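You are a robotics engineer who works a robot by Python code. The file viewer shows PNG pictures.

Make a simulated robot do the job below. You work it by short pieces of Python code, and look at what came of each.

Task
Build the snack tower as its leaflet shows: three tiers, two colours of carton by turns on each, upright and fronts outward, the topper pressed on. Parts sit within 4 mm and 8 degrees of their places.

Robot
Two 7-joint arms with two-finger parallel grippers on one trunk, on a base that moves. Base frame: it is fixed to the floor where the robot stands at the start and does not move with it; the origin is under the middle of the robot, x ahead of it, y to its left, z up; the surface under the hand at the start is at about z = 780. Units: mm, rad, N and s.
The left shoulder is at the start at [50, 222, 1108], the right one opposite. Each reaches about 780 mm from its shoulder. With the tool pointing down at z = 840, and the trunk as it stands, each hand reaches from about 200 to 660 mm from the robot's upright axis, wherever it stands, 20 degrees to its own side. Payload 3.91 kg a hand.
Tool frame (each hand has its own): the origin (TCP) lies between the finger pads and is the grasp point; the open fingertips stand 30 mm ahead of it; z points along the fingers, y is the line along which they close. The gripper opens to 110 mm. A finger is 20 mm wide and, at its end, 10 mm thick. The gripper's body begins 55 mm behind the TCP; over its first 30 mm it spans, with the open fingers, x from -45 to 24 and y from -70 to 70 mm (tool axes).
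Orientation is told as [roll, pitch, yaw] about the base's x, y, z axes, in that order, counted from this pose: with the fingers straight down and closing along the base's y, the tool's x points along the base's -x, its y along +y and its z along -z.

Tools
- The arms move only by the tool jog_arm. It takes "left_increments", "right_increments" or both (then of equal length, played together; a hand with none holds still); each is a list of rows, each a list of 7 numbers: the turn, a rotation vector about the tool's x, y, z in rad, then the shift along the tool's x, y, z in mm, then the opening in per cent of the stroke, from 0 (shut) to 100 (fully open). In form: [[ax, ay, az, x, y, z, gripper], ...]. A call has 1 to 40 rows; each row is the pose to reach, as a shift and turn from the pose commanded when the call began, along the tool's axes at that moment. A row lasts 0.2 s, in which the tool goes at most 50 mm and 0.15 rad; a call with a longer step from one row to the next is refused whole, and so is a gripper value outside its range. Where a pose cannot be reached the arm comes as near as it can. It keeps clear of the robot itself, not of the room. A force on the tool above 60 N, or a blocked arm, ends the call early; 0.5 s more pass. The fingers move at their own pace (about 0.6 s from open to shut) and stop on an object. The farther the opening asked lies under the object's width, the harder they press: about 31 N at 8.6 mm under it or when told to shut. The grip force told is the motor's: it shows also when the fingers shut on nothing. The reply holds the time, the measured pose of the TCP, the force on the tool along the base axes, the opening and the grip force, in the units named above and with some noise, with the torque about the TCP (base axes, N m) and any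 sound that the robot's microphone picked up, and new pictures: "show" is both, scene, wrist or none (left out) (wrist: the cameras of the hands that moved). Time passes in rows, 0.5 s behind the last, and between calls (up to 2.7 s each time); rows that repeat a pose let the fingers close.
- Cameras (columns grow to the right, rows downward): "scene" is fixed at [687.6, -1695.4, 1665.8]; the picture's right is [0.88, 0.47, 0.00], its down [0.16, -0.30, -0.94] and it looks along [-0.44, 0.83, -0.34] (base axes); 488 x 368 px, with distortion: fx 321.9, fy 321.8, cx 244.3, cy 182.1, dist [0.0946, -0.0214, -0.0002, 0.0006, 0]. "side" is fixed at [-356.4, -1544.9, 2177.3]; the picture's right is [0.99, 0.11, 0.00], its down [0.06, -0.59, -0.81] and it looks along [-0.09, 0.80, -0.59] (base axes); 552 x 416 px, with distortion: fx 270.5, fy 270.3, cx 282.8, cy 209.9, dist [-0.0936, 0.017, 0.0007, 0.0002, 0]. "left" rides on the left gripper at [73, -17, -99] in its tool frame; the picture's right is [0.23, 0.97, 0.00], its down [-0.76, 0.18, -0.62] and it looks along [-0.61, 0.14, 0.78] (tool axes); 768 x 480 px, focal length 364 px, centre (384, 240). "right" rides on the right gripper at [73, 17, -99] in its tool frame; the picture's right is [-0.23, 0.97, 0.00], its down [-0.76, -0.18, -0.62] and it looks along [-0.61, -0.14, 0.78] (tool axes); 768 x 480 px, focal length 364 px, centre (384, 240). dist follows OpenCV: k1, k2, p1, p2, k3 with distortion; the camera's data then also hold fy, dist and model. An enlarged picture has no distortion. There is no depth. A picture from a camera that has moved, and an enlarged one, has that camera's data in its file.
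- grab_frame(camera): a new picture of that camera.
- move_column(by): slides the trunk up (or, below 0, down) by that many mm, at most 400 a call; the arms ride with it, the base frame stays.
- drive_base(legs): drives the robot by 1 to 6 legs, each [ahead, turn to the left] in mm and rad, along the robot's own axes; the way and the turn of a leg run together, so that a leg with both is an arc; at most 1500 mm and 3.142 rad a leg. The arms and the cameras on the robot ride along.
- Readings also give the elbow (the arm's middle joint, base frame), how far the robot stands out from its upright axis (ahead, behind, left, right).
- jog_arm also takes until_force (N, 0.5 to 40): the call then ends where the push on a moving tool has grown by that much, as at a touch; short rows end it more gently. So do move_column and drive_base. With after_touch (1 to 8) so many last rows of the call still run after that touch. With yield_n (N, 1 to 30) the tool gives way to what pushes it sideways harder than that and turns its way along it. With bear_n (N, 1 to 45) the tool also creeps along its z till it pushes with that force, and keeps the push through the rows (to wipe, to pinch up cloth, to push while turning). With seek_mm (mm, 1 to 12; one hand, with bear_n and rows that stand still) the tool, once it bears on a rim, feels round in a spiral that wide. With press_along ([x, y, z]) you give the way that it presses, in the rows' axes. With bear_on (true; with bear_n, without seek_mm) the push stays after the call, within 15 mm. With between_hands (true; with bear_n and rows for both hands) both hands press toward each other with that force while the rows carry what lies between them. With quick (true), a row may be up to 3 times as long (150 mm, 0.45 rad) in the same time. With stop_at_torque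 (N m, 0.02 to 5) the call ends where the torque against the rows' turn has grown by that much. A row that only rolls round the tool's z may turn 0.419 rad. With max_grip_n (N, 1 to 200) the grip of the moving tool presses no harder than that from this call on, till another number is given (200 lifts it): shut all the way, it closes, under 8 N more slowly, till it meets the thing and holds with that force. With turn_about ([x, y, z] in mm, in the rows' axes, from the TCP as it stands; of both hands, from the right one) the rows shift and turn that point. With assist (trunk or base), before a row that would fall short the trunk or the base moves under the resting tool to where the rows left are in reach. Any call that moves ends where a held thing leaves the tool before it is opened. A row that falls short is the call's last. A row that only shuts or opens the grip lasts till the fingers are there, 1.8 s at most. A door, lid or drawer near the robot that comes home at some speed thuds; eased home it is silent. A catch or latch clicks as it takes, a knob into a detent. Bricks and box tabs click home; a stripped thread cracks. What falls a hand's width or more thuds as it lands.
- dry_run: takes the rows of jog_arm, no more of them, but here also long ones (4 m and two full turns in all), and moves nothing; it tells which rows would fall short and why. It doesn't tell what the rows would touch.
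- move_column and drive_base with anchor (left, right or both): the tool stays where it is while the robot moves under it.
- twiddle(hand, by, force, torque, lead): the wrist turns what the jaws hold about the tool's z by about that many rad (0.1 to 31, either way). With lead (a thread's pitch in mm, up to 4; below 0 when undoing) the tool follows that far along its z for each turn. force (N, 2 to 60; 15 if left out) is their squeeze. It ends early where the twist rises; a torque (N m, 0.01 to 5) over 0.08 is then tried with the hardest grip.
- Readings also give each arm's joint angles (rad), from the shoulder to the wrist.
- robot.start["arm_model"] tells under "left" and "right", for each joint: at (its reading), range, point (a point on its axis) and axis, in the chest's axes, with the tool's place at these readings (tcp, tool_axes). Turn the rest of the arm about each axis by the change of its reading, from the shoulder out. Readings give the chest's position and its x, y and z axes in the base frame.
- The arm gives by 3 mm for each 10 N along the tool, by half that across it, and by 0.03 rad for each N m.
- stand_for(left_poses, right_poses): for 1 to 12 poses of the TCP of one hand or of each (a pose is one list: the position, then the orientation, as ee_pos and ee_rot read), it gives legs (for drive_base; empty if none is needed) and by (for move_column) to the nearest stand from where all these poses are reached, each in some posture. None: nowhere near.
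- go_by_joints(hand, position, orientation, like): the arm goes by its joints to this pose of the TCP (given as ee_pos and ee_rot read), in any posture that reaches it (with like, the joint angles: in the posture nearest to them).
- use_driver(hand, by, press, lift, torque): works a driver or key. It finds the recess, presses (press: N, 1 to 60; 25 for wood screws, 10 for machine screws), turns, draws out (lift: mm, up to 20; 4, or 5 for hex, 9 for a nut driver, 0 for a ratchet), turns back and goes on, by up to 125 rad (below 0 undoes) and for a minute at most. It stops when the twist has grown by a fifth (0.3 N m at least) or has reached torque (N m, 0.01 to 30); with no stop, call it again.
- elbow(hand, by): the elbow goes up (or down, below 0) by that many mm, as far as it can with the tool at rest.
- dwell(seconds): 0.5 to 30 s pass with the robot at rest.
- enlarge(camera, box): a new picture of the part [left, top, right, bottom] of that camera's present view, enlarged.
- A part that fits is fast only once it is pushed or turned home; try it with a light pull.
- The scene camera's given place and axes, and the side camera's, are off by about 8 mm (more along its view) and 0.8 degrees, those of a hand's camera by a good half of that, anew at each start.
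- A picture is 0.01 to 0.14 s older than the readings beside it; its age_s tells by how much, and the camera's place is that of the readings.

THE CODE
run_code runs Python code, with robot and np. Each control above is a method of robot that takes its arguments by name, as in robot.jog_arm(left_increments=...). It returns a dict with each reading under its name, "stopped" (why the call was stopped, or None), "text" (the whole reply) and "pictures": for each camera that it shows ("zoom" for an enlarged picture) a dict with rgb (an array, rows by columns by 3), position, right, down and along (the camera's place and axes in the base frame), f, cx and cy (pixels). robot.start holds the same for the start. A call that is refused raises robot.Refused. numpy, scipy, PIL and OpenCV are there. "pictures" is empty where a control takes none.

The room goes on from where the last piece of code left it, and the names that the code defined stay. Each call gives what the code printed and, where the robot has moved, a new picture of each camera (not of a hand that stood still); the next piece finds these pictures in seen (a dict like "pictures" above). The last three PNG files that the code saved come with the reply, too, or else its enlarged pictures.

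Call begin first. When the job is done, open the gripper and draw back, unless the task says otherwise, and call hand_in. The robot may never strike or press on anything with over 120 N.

Request:
begin()

```text
The code runs in /workdir/runs/start0.
clock: 0.0
left_ee_pos: [348.6, 358.9, 1097.9]
left_ee_rot: [0.002, -0.001, -0.001]
left_contact_force: [-0.3, 0.0, -0.8]
left_moment: [-0.03, 0.0, -0.02]
left_finger_gap: 109.9
left_grasp_force: 0.1
left_joint angles: [-0.133, 2.075, 0.428, 1.897, 2.133, -1.644, 0.49]
left_elbow: [88.2, 483.2, 1256.9]
right_ee_pos: [403.1, 23.0, 1076.9]
right_ee_rot: [0.001, -0.001, 0.003]
right_contact_force: [-0.3, -0.4, 0.1]
right_moment: [0.03, 0.02, -0.01]
right_finger_gap: 109.8
right_grasp_force: 0.1
right_joint angles: [1.806, 0.14, -1.332, 1.485, -1.354, 1.855, -1.737]
right_elbow: [337.4, -245.8, 1178.2]
trunk travel left (down, up): [-350.0, 132.0]
robot x, y, heading: [-1.3, -0.4, 0.003]
stands out: [448.0, 293.0, 551.0, 305.0]
chest position: [-0.7, -0.1, 1108.4]
chest axes: [[1.0, 0.0, 0.0], [0.0, 1.0, 0.0], [0.0, 0.0, 1.0]]
at 0 s; pictures: scene, right, left, side
```

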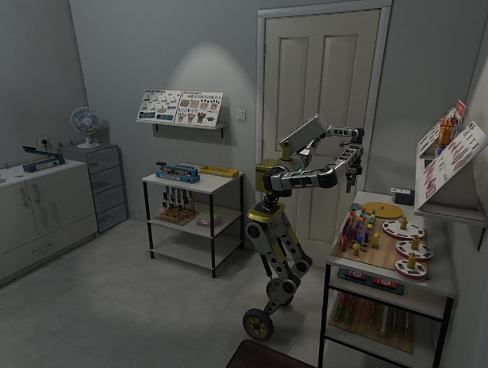

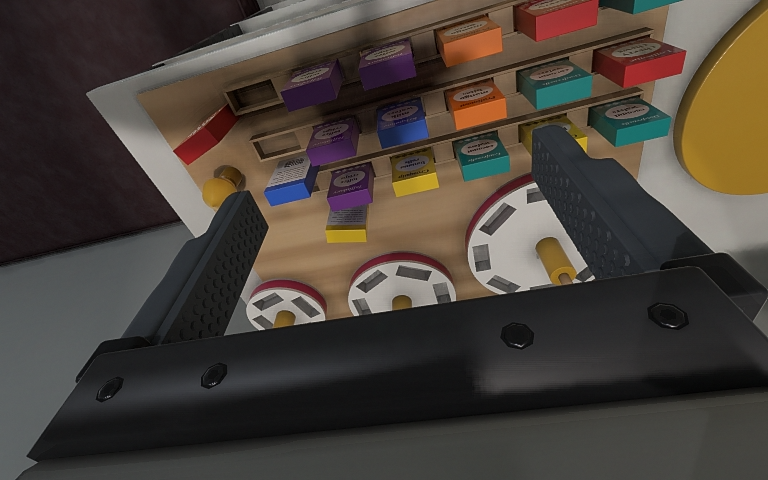

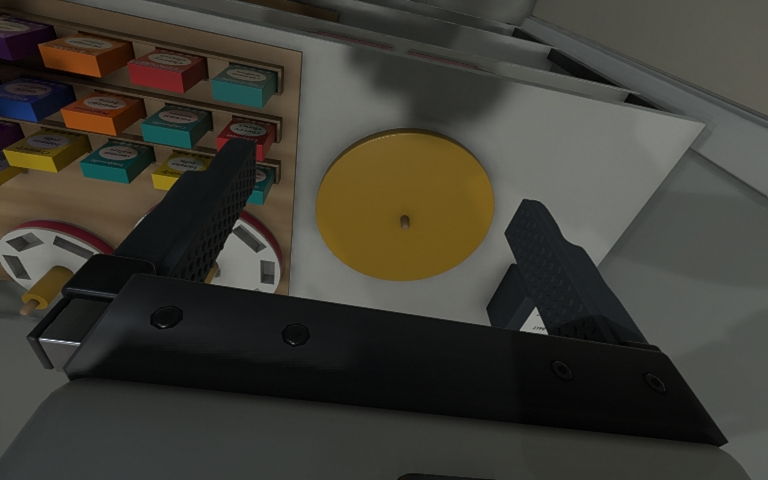

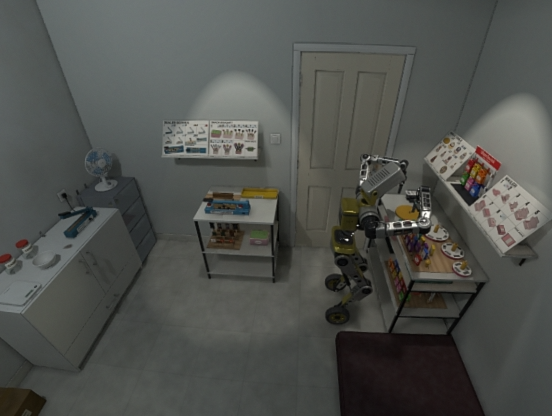

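```python
print(robot.start.keys())
print(robot.start['arm_model'])
for k,v in robot.start['pictures'].items():
    print(k,{a:(b if a!='rgb' else b.shape) for a,b in v.items()})
r=robot.enlarge(camera='side',box=[410,120,552,260])
r=robot.enlarge(camera='side',box=[370,180,500,310])
r=robot.enlarge(camera='scene',box=[320,170,460,310])
```

```text
dict_keys(['stopped', 'text', 'clock', 'left_ee_pos', 'left_ee_rot', 'left_contact_force', 'left_moment', 'left_finger_gap', 'left_grasp_force', 'left_joint angles', 'left_elbow', 'right_ee_pos', 'right_ee_rot', 'right_contact_force', 'right_moment', 'right_finger_gap', 'right_grasp_force', 'right_joint angles', 'right_elbow', 'trunk travel left (down, up)', 'robot x, y, heading', 'stands out', 'chest position', 'chest axes', 'pictures', 'arm_model'])
{'left': {'at': [-0.1323, 2.07589, 0.42761, 1.89647, 2.13244, -1.64462, 0.49096], 'range': [[-1.15192, 2.96706], [-0.40143, 2.56563], [-2.56563, 2.56563], [0.03491, 2.51327], [-2.86234, 2.86234], [-2.00713, 2.00713], [-3.00197, 3.00197]], 'point': [[50.0, 157.8, 0.0], [50.0, 222.2, 0.0], [55.7, 300.4, 42.8], [88.0, 478.7, 147.6], [176.4, 450.6, 165.0], [348.6, 358.5, 179.4], [348.6, 358.6, 124.4]], 'axis': [[0.0, -1.0, 0.0], [0.9913, 0.0, -0.132], [-0.0639, -0.8751, -0.4797], [0.306, 0.4404, -0.8441], [-0.8795, 0.4702, -0.0736], [-0.4714, -0.8819, -0.0001], [0.0001, -0.0001, 1.0]], 'slides': [False, False, False, False, False, False, False], 'tcp': [348.6, 358.6, -10.6], 'tool_axes': [[-1.0, 0.0, 0.0001], [0.0, 1.0, 0.0001], [-0.0001, 0.0001, -1.0]]}, 'right': {'at': [1.80554, 0.13893, -1.33081, 1.4851, -1.35438, 1.85528, -1.73608], 'range': [[-1.15192, 2.96706], [-0.40143, 2.56563], [-2.56563, 2.56563], [0.03491, 2.51327], [-2.86234, 2.86234], [-2.00713, 2.00713], [-3.00197, 3.00197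]], 'point': [[50.0, -157.8, 0.0], [50.0, -222.2, 0.0], [136.0, -234.6, 20.6], [338.2, -244.2, 73.8], [371.8, -161.4, 103.9], [402.7, 24.0, 158.9], [402.7, 24.0, 103.9]], 'axis': [[0.0, -1.0, 0.0], [0.2326, 0.0, -0.9726], [0.9632, -0.1385, 0.2304], [-0.258, -0.2354, 0.937], [0.1578, 0.9466, 0.2812], [-0.9863, 0.1647, -0.001], [0.0011, 0.0005, -1.0]], 'slides': [False, False, False, False, False, False, False], 'tcp': [402.9, 24.1, -31.1], 'tool_axes': [[-1.0, 0.0002, -0.0011], [0.0002, 1.0, 0.0005], [0.0011, 0.0005, -1.0]]}}
scene {'position': array([  687.6, -1695.4,  1665.8]), 'right': array([0.8819, 0.4714, 0.    ]), 'down': array([ 0.16  , -0.2994, -0.9406]), 'along': array([-0.4434,  0.8295, -0.3395]), 'f': 321.9, 'cx': 244.3, 'cy': 182.1, 'fy': 321.8, 'dist': array([ 0.0946, -0.0214, -0.0002,  0.0006,  0.    ]), 'model': 'radial', 'age_s': 0.102, 'rgb': (368, 488, 3)}
right {'position': array([ 328.9,   42. , 1175.8]), 'right': array([2.276e-01, 9.737e-01, 7.000e-04]), 'down': array([ 0.7611, -0.1784,  0.6236]), 'along': array([ 0.6074, -0.1414, -0.7817]), 'f': 364.4, 'cx': 384.0, 'cy': 240.0, 'age_s': 0.037, 'rgb': (480, 768, 3)}
left {'position': array([ 275.4,  342.3, 1196.2]), 'right': array([-0.2269,  0.9739, -0.0018]), 'down': array([0.7618, 0.1786, 0.6227]), 'along': array([ 0.6068,  0.14  , -0.7824]), 'f': 364.4, 'cx': 384.0, 'cy': 240.0, 'age_s': 0.055, 'rgb': (480, 768, 3)}
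side {'position': array([ -356.4, -1544.9,  2177.3]), 'right': array([0.9941, 0.1087, 0.    ]), 'down': array([ 0.0641, -0.5861, -0.8077]), 'along': array([-0.0878,  0.8029, -0.5896]), 'f': 270.5, 'cx': 282.8, 'cy': 209.9, 'fy': 270.3, 'dist': array([-0.0936,  0.017 ,  0.0007,  0.0002,  0.    ]), 'model': 'radial', 'age_s': 0.102, 'rgb': (416, 552, 3)}
at 0 s; pictures: 002_zoom.png, 003_zoom.png, 004_zoom.png
```

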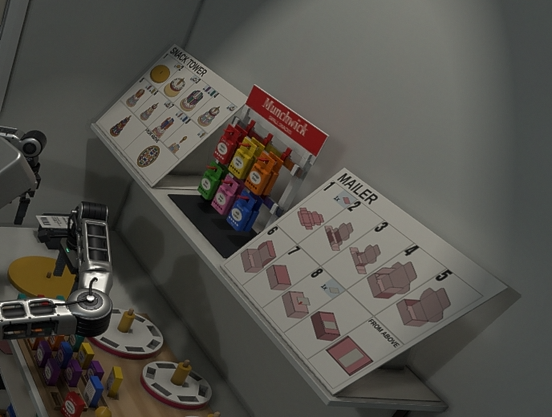

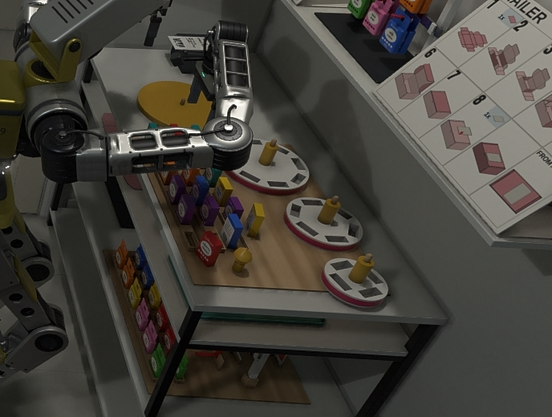

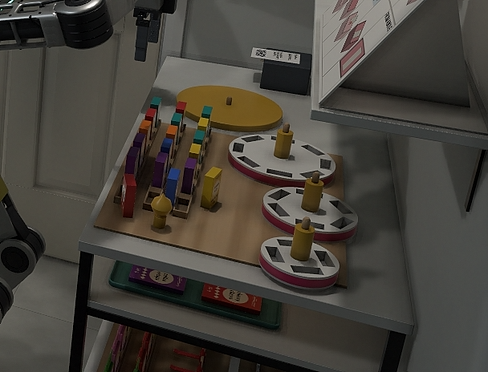

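```python
import numpy as np, cv2
from scipy.spatial.transform import Rotation as Rot
from PIL import Image
R0=np.diag([-1.,1.,-1.])
def rpy2R(rpy):
    return Rot.from_euler('xyz',rpy).as_matrix()@R0
def R2rpy(R):
    return Rot.from_matrix(R@R0.T).as_euler('xyz')
def ray(c,u,v):
    if 'dist' in c and c.get('dist') is not None:
        K=np.array([[c['f'],0,c['cx']],[0,c.get('fy',c['f']),c['cy']],[0,0,1.]])
        x,y=cv2.undistortPoints(np.array([[[u,v]]],float),K,np.array(c['dist'],float))[0,0]
    else:
        x=(u-c['cx'])/c['f']; y=(v-c['cy'])/c['f']
    d=np.array(c['along'])+x*np.array(c['right'])+y*np.array(c['down'])
    return np.array(c['position'],float),d/np.linalg.norm(d)
def atz(c,u,v,z):
    o,d=ray(c,u,v); return o+d*(z-o[2])/d[2]
def tri(obs):
    A=np.zeros((3,3));b=np.zeros(3);rs=[]
    for c,u,v in obs:
        o,d=ray(c,u,v);M=np.eye(3)-np.outer(d,d);A+=M;b+=M@o;rs.append((o,M))
    p=np.linalg.solve(A,b)
    return p,[round(float(np.linalg.norm(M@(p-o))),1) for o,M in rs]
def proj(c,P):
    P=np.array(P,float)-np.array(c['position'])
    z=P@np.array(c['along']);return np.stack([c['cx']+c['f']*(P@np.array(c['right']))/z, c['cy']+c['f']*(P@np.array(c['down']))/z],-1)
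S=robot.start['pictures']
print(tri([(S['side'],451,150),(S['scene'],440,128)]))
print(tri([(S['side'],407,210),(S['left'],405,222)]))
r=robot.enlarge(camera='side',box=[425,128,481,176])
r=robot.enlarge(camera='scene',box=[400,90,488,230])
```

```text
(array([ 791.55021198,  602.84008699, 1307.19409436]), [13.5, 13.5])
(array([523.08697736, 427.77539157, 819.30542217]), [8.3, 8.3])
at 0 s; pictures: 005_zoom.png, 006_zoom.png
```

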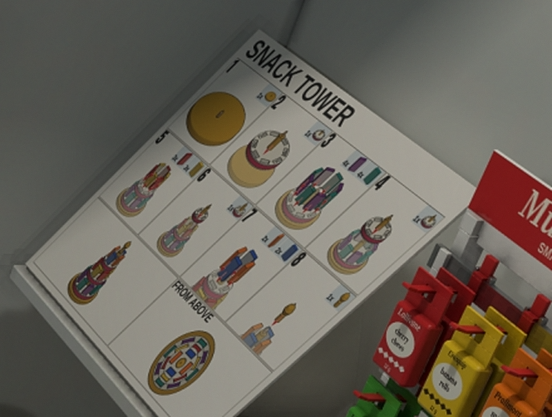

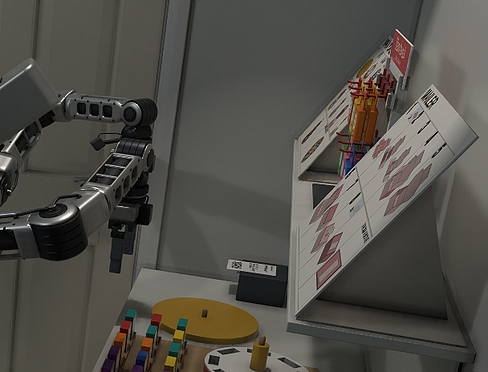

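```python
z6=r['pictures']['zoom']
z5=robot.enlarge(camera='side',box=[425,128,481,176])['pictures']['zoom']
print('BL',tri([(z5,27,266),(z6,300,143)]))
print('TL',tri([(z5,257,29),(z6,390,36)]))
print('shelf corner',tri([(z5,12,266),(z6,294,140)]))
z2=robot.enlarge(camera='side',box=[410,120,552,260])['pictures']['zoom']
print('shelf corner near',tri([(z2,327,405),(z6,287,320)]))
print('shelf corner near back',tri([(z2,447,400),(z6,474,346)]))
print('BR',tri([(z2,152,187),(z6,300,177)]))
```

```text
BL (array([ 700.10287248,  804.73333125, 1147.89611823]), [0.0, 0.0])
TL (array([ 846.00091399,  806.24239591, 1421.08045872]), [2.6, 2.6])
shelf corner (array([ 683.84742193,  800.79806818, 1151.93459312]), [3.3, 3.3])
shelf corner near (array([ 714.63955991, -462.96280864, 1166.30966647]), [4.7, 4.7])
shelf corner near back (array([ 927.948271  , -440.98221089, 1173.71883406]), [2.0, 2.0])
BR (array([ 708.13599835,  362.98046151, 1164.03909415]), [3.1, 3.1])
at 0 s; pictures: 007_zoom.png, 008_zoom.png
```

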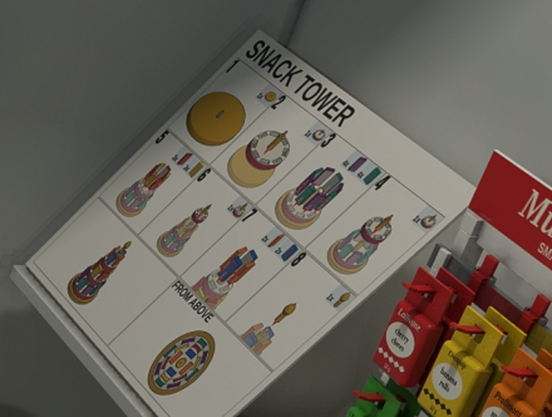

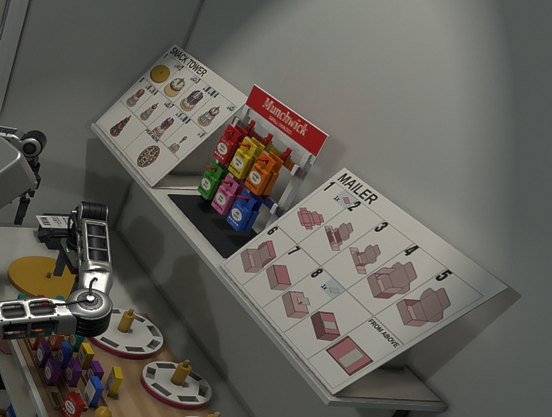

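```python
ST={'r':robot.start}
GR={'left':100.,'right':100.}
def upd(r):
    if 'left_ee_pos' in r: ST['r']=r
    return r
def pose(h):
    r=ST['r'];return np.array(r[h+'_ee_pos'],float),rpy2R(r[h+'_ee_rot'])
def mkrows(h,wps,step=30.,astep=0.12,start=None,grip=None):
    p0,Ra=pose(h) if start is None else start
    rows=[];pp,Rp=p0,Ra
    g=GR[h] if grip is None else grip
    for p,R in wps:
        p=pp if p is None else np.array(p,float); R=Rp if R is None else R
        rv=Rot.from_matrix(Rp.T@R).as_rotvec()
        n=int(max(1,np.ceil(np.linalg.norm(p-pp)/step),np.ceil(np.linalg.norm(rv)/astep)))
        for i in range(1,n+1):
            t=i/n;pi=pp+(p-pp)*t;Ri=Rp@Rot.from_rotvec(rv*t).as_matrix()
            rows.append(list(Rot.from_matrix(Ra.T@Ri).as_rotvec())+list(Ra.T@(pi-p0))+[g])
        pp,Rp=p,R
    return [[float(x) for x in r] for r in rows]
def brief(h,r=None):
    r=r or ST['r']
    print(h,'pos',r[h+'_ee_pos'],'rot',r[h+'_ee_rot'],'F',r[h+'_contact_force'],'gap',r[h+'_finger_gap'],'gf',r[h+'_grasp_force'],'stop',r['stopped'])
def dry(h,wps,**k):
    rows=mkrows(h,wps,step=50,astep=0.15,**k)
    r=robot.dry_run(**{h+'_increments':rows[:40]});print(r['text']);return r
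def move(h,p=None,R=None,wps=None,step=35.,astep=0.12,grip=None,hold=0,quiet=False,**k):
    if grip is not None: GR[h]=grip
    rows=mkrows(h,wps or [(p,R)],step,astep)
    rows+= [rows[-1]]*hold
    assert len(rows)<=40,len(rows)
    r=upd(robot.jog_arm(**{h+'_increments':rows},**k))
    if not quiet or r['stopped']: brief(h,r)
    return r
def grab(cam):
    r=robot.grab_frame(camera=cam);return r['pictures'][cam]
def zoom(cam,box):
    return robot.enlarge(camera=cam,box=[int(b) for b in box])['pictures']['zoom']
def save(c,name,flip=False,gain=1.0,scale=1):
    a=c['rgb'] if isinstance(c,dict) else c
    a=np.clip(a.astype(float)*gain,0,255).astype(np.uint8)
    if flip:a=a[::-1,::-1]
    im=Image.fromarray(np.ascontiguousarray(a))
    if scale!=1: im=im.resize((int(im.width*scale),int(im.height*scale)),Image.LANCZOS)
    im.save(name+'.png')
Rv=rpy2R([0,-0.785,0]);print(Rv)
dry('left',[((400,450,1300),rpy2R([0,-0.3,0])),((560,570,1410),Rv)])
```

```text
[[-0.70738827  0.          0.70682518]
 [ 0.          1.          0.        ]
 [-0.70682518  0.         -0.70738827]]
left hand would fall short: row 8, 9, 10 (row 8: joint 2 at its end (1 is at the shoulder); short by 44.0 mm and 0.087 rad; no clear posture reaches the last pose from here; with assist the robot looks for a place from which the rows are in reach)
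at 0 s; pictures: scene, side
```

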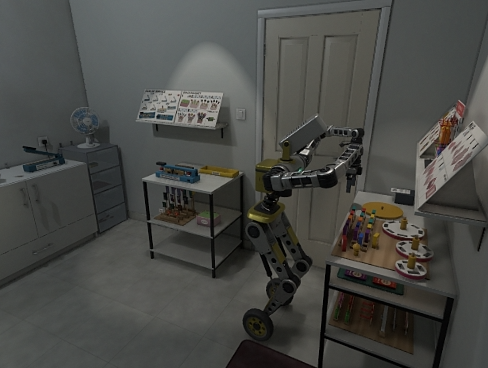

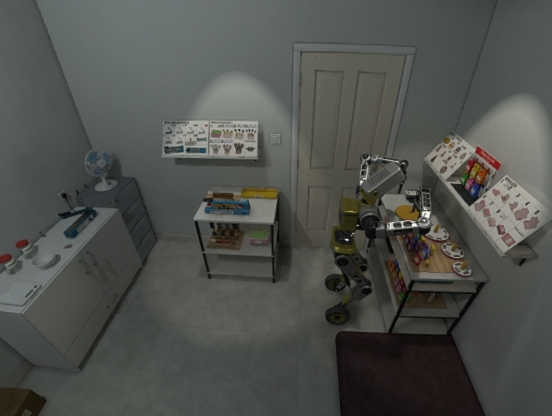

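```python
for p,pit,yaw in [((540,520,1330),-1.0,0.15),((560,500,1300),-1.1,0.15),((560,480,1340),-1.0,0.2)]:
    dry('left',[(p,rpy2R([0,pit,yaw]))])
```

```text
every row is in reach
every row is in reach
every row is in reach
at 0 s; pictures: scene, side
```

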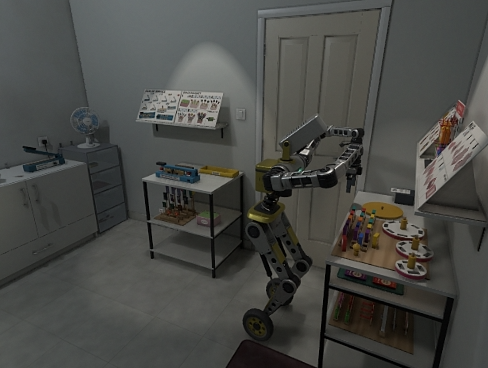

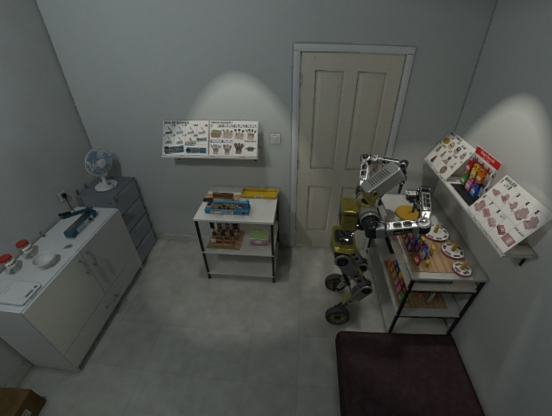

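```python
move('left',(540,520,1340),rpy2R([0,-1.0,0.15]))
c=grab('left');save(c,'a',flip=True,gain=1.3,scale=1.5)
```

```text
left pos [539.9, 517.8, 1339.8] rot [-0.007, -0.997, 0.154] F [0.5, 0.4, -0.1] gap 109.9 gf 0.1 stop None
at 2 s; pictures: scene, left, side, a.png
```

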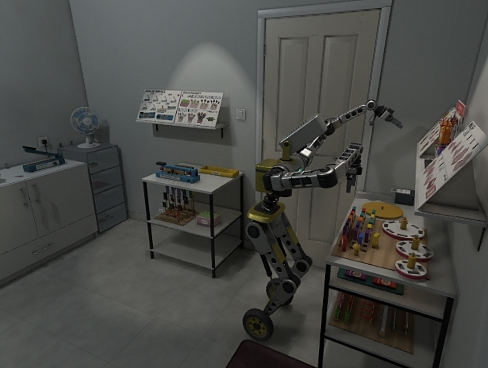

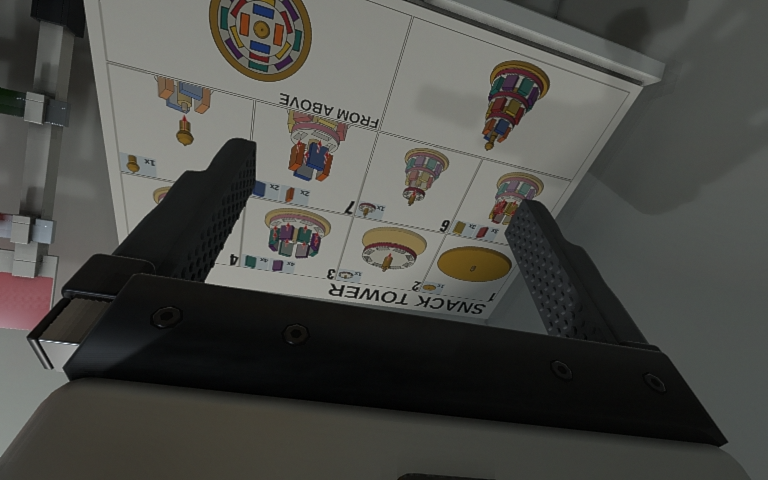

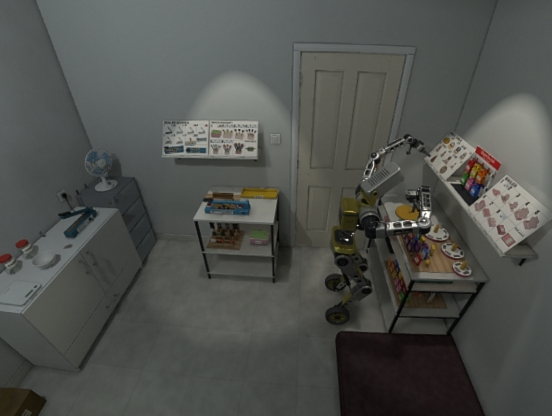

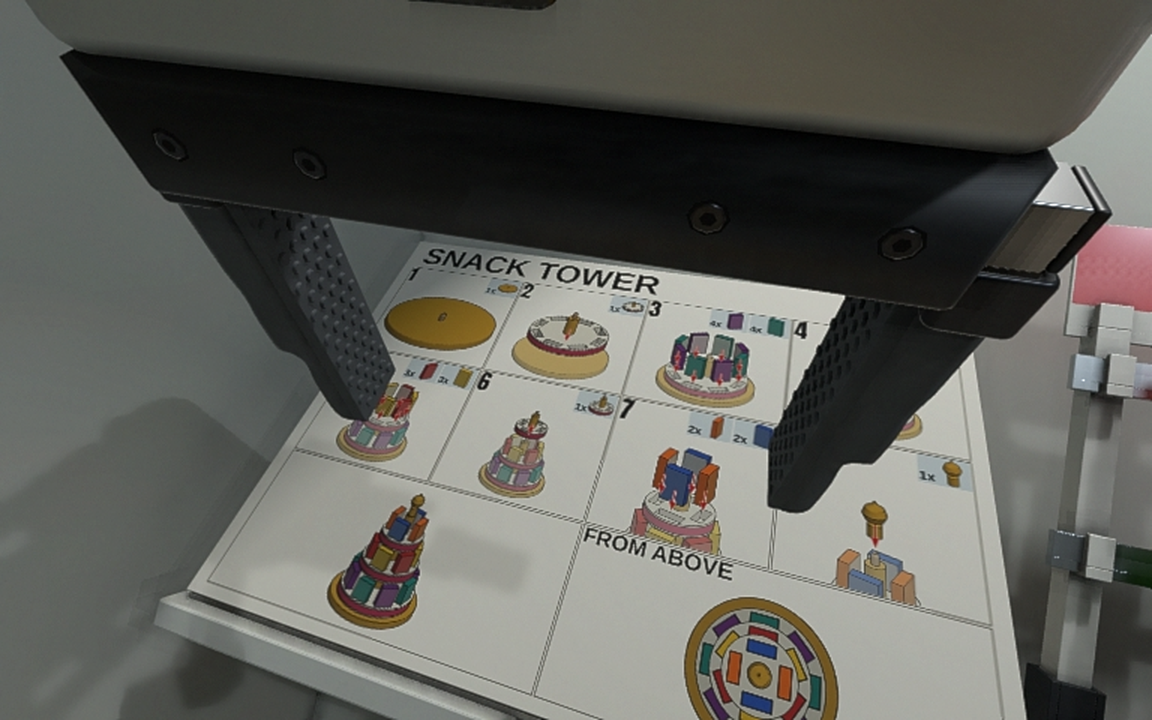

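```python
z=zoom('left',[230,190,422,310]);save(z,'a',flip=True,gain=1.5,scale=1.4)
z=zoom('left',[400,50,592,290]);save(z,'b',flip=True,gain=1.5,scale=1.6)
z=zoom('left',[110,0,400,215]);save(z,'c',flip=True,gain=1.5,scale=1.6)
```

```text
at 2 s; pictures: a.png, b.png, c.png
```

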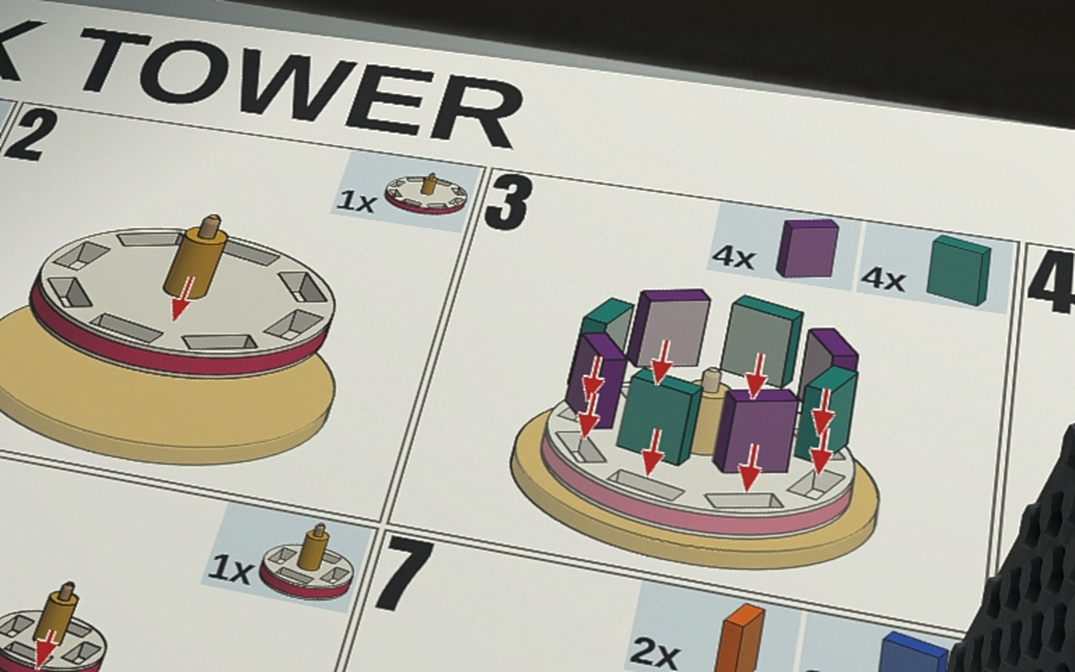

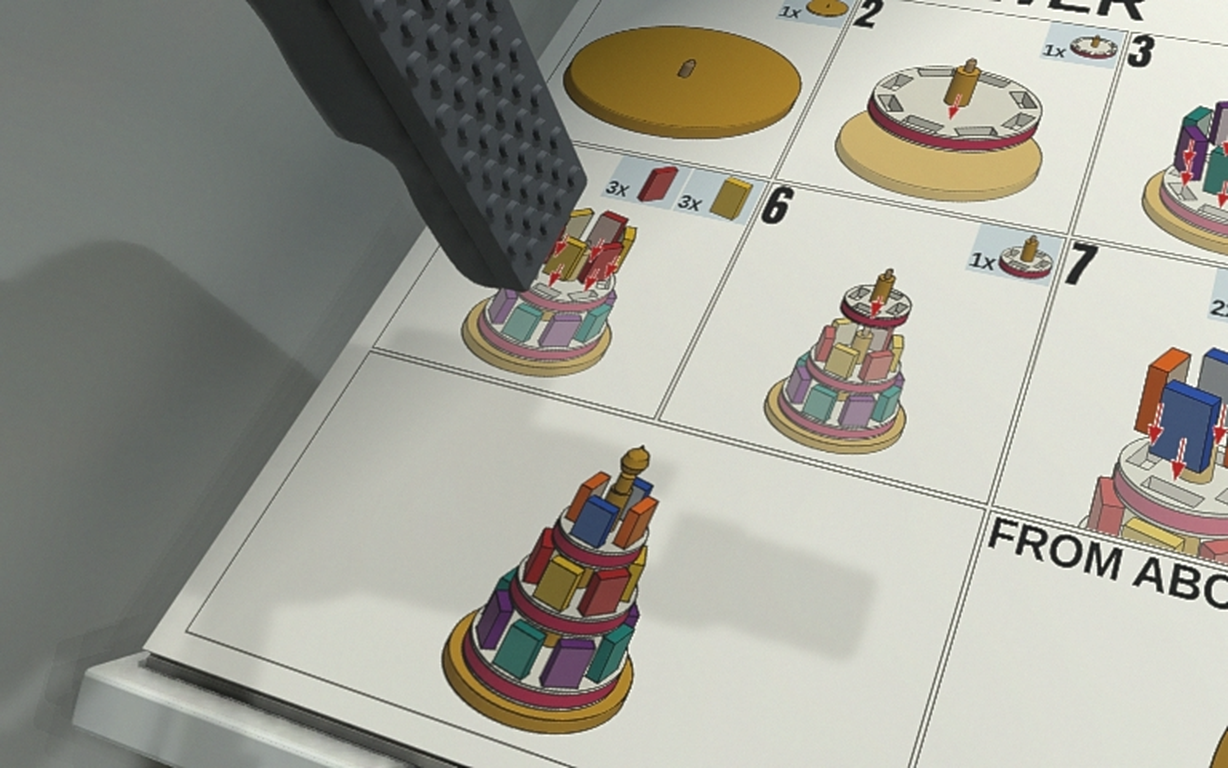

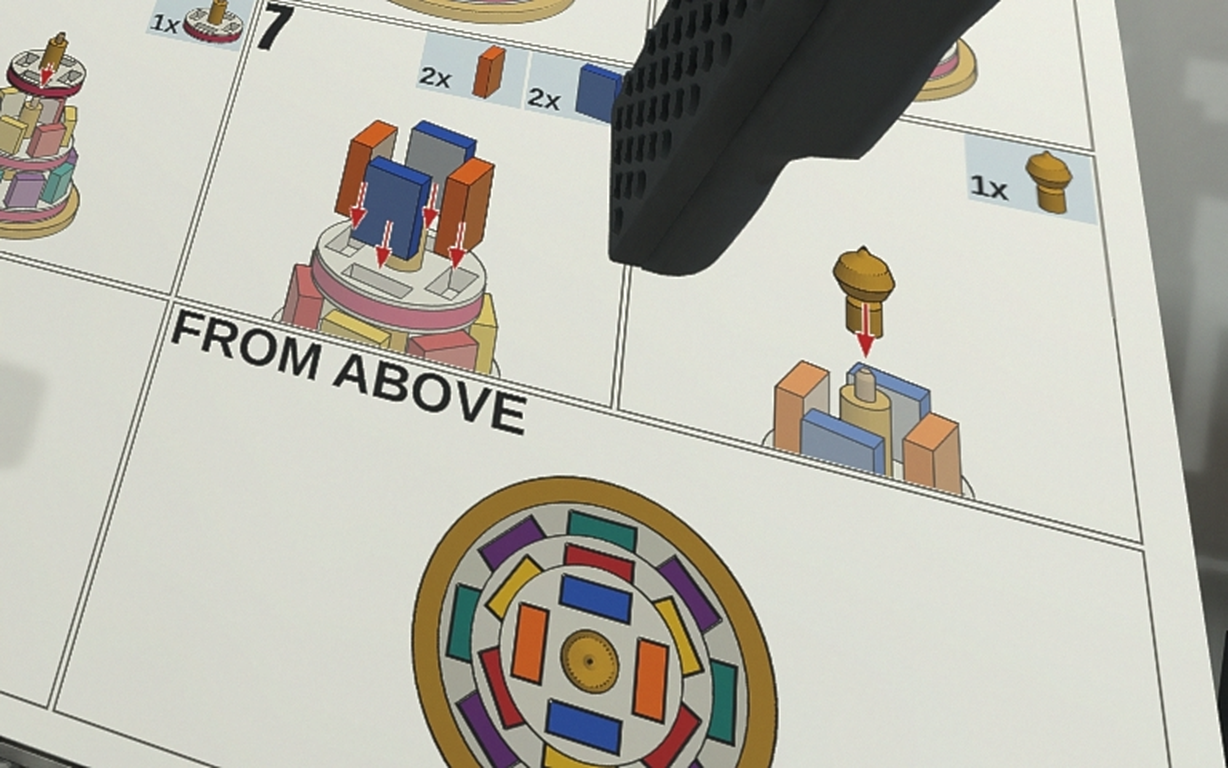

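```python
move('left',(540,430,1330),rpy2R([0,-0.92,0.0]))
c=grab('left');save(c,'a',flip=True,gain=1.3,scale=1.5)
z=zoom('left',[260,0,540,310]);save(z,'b',flip=True,gain=1.5,scale=1.8)
```

```text
left pos [541.5, 430.7, 1325.5] rot [0.003, -0.924, -0.002] F [-0.4, -0.3, -0.1] gap 109.9 gf 0.0 stop None
at 4 s; pictures: scene, left, side, a.png, b.png
```

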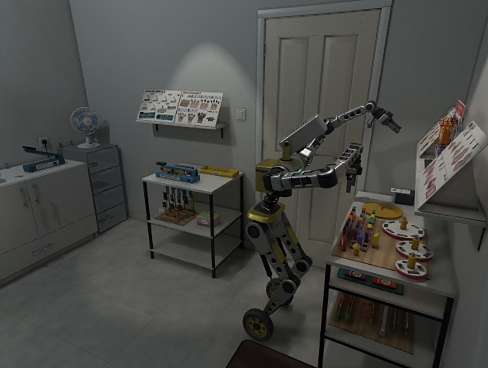

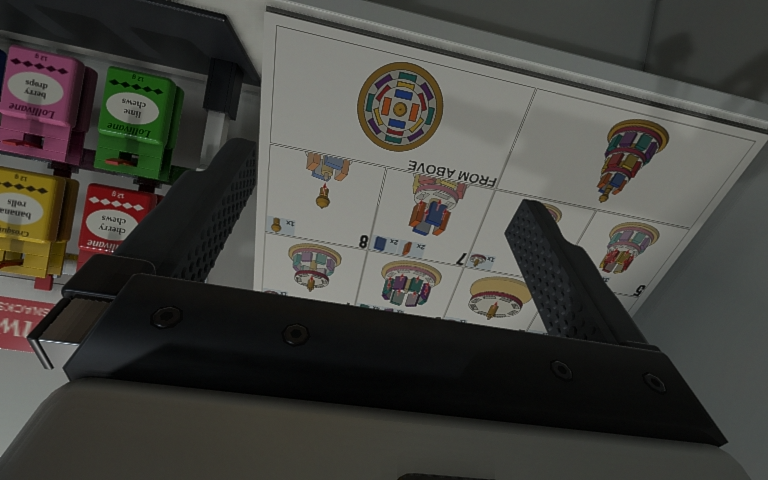

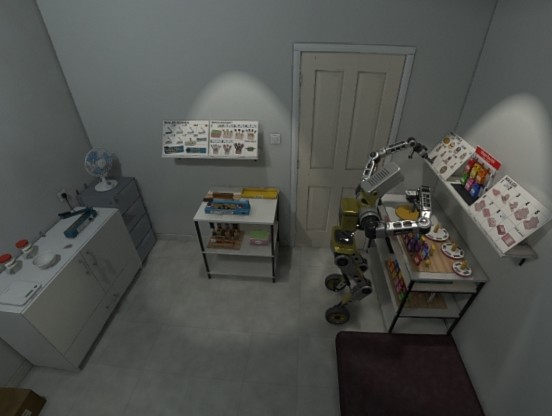

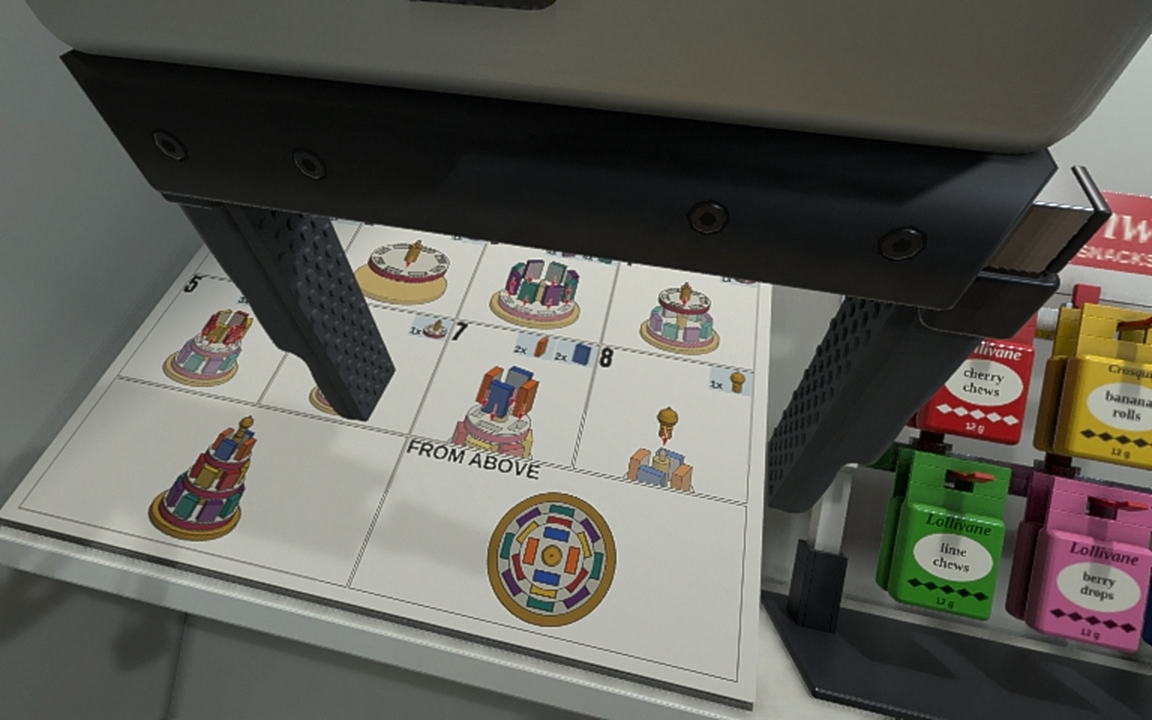

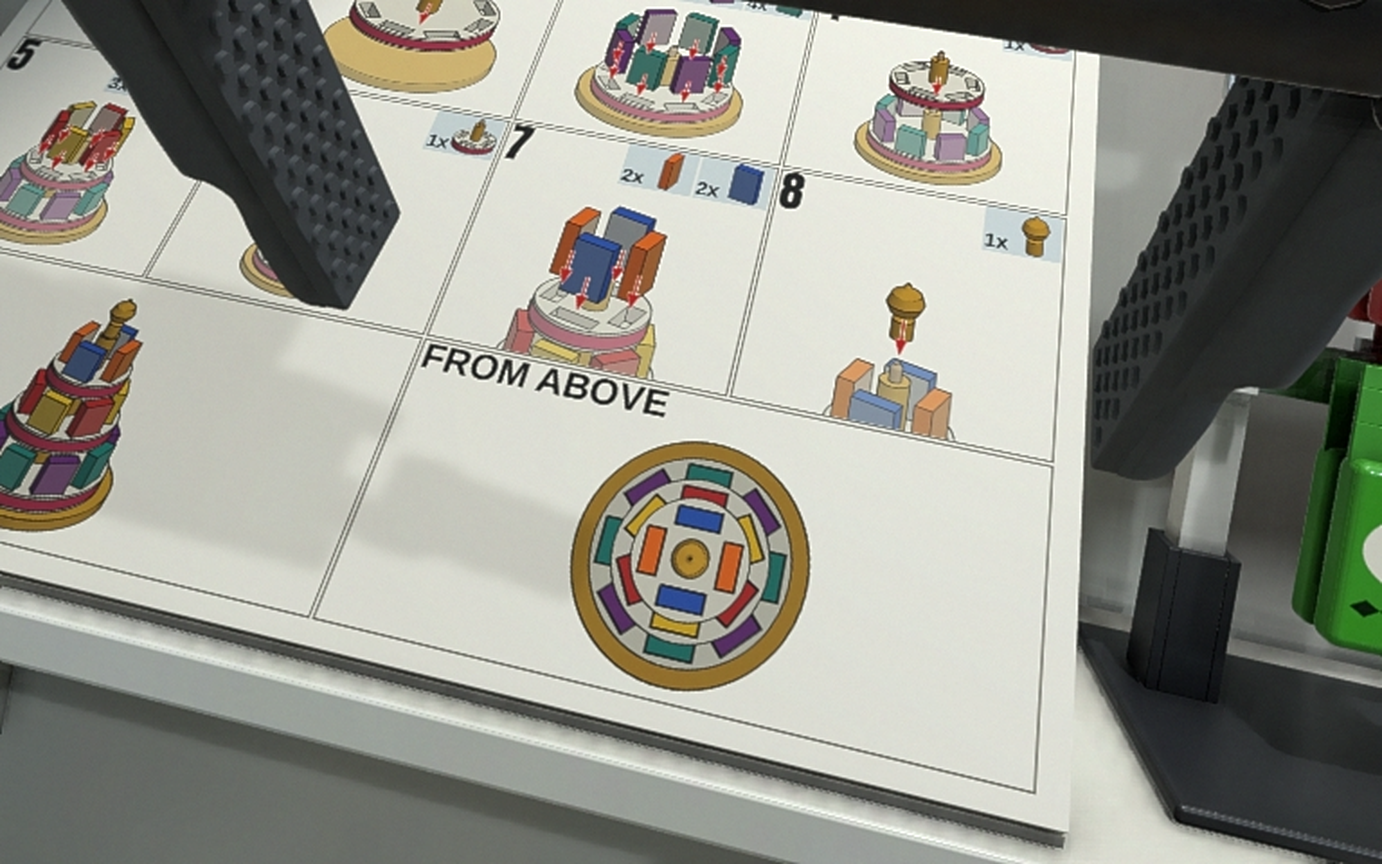

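```python
RD=rpy2R([0,0,0])
move('left',(500,380,1080),RD)
L1=grab('left');save(L1,'a',flip=True,gain=1.4,scale=1.5)
move('right',(520,-50,1060),RD)
R1=grab('right');save(R1,'b',flip=True,gain=1.2,scale=1.5)
```

```text
left pos [497.8, 383.0, 1085.7] rot [0.001, 0.003, 0.004] F [-0.6, 0.4, -0.1] gap 109.9 gf 0.0 stop None
right pos [517.7, -51.1, 1060.8] rot [0.001, 0.0, 0.001] F [-0.2, 0.3, -0.7] gap 109.8 gf 0.0 stop None
at 7 s; pictures: scene, right, left, side, a.png, b.png
```

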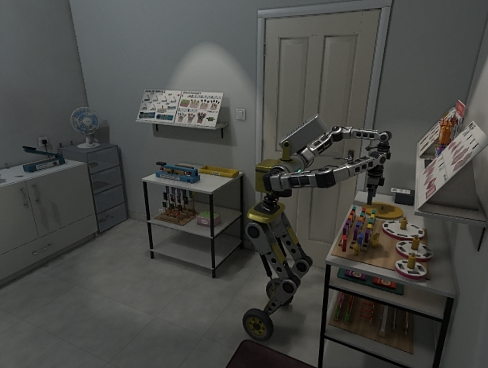

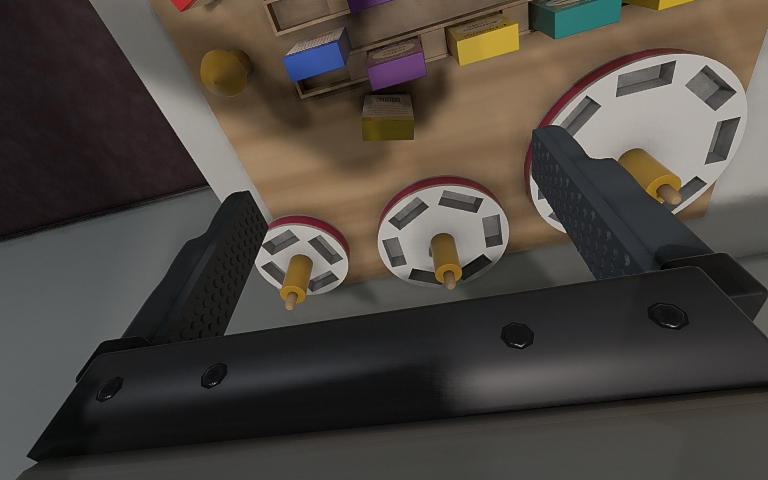

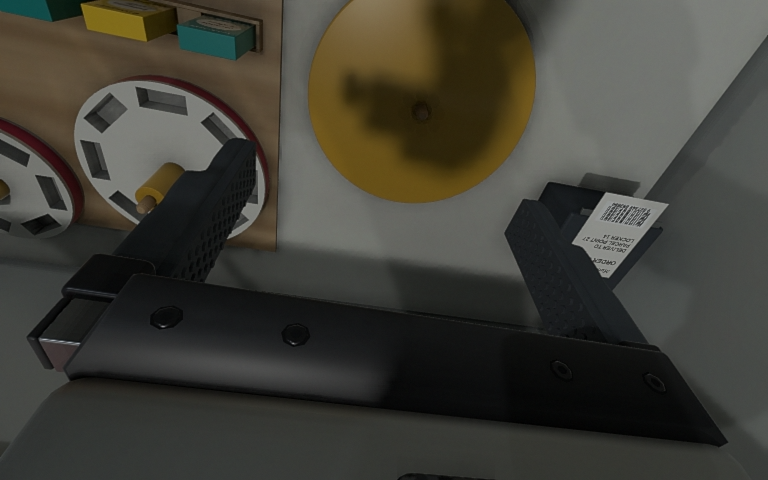

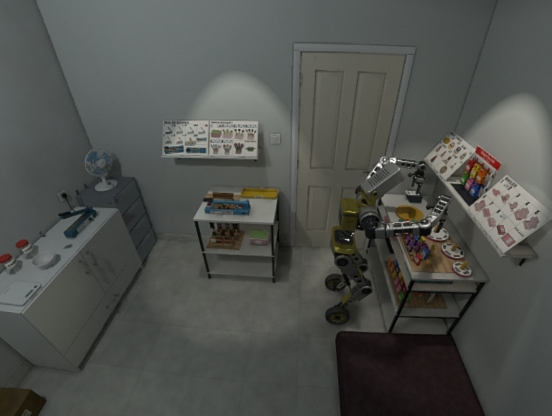

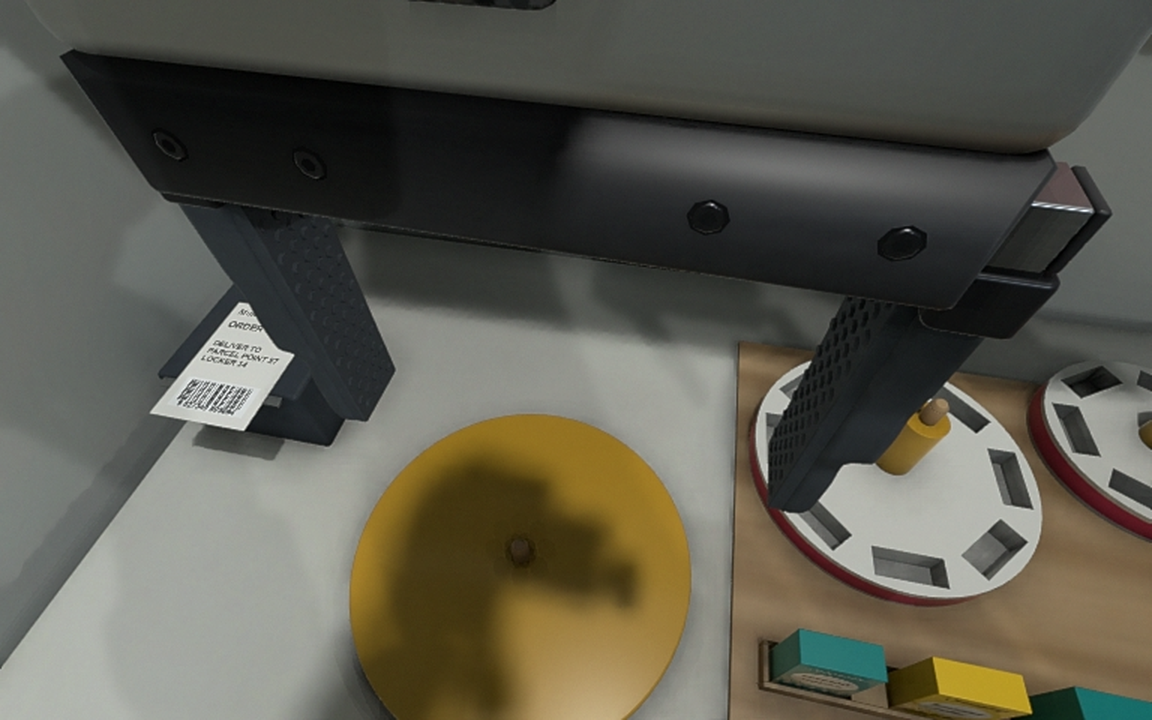

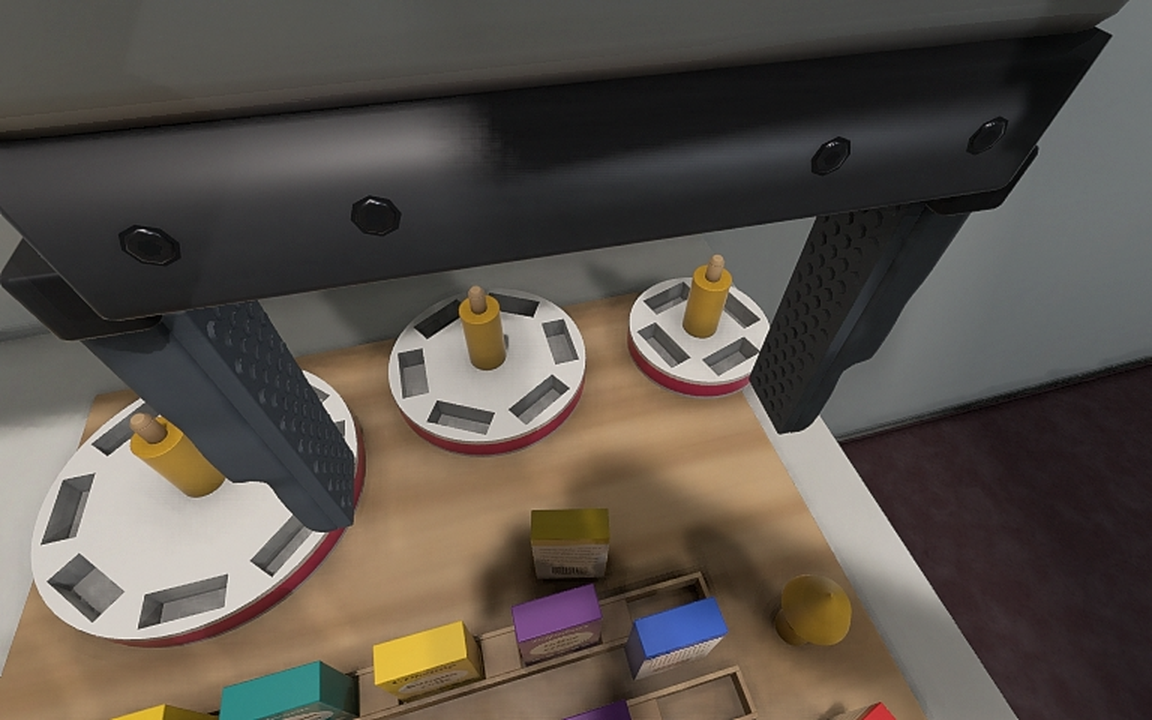

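```python
move('right',(350,-120,1020),RD)
R2=grab('right');save(R2,'a',flip=True,gain=1.2,scale=1.6)
z=zoom('right',[240,60,560,300]);save(z,'b',flip=True,gain=1.3,scale=1.8)
```

```text
right pos [349.9, -118.5, 1020.3] rot [0.001, -0.004, -0.002] F [-0.6, 0.1, -0.7] gap 109.8 gf 0.0 stop None
at 9 s; pictures: scene, right, side, a.png, b.png
```

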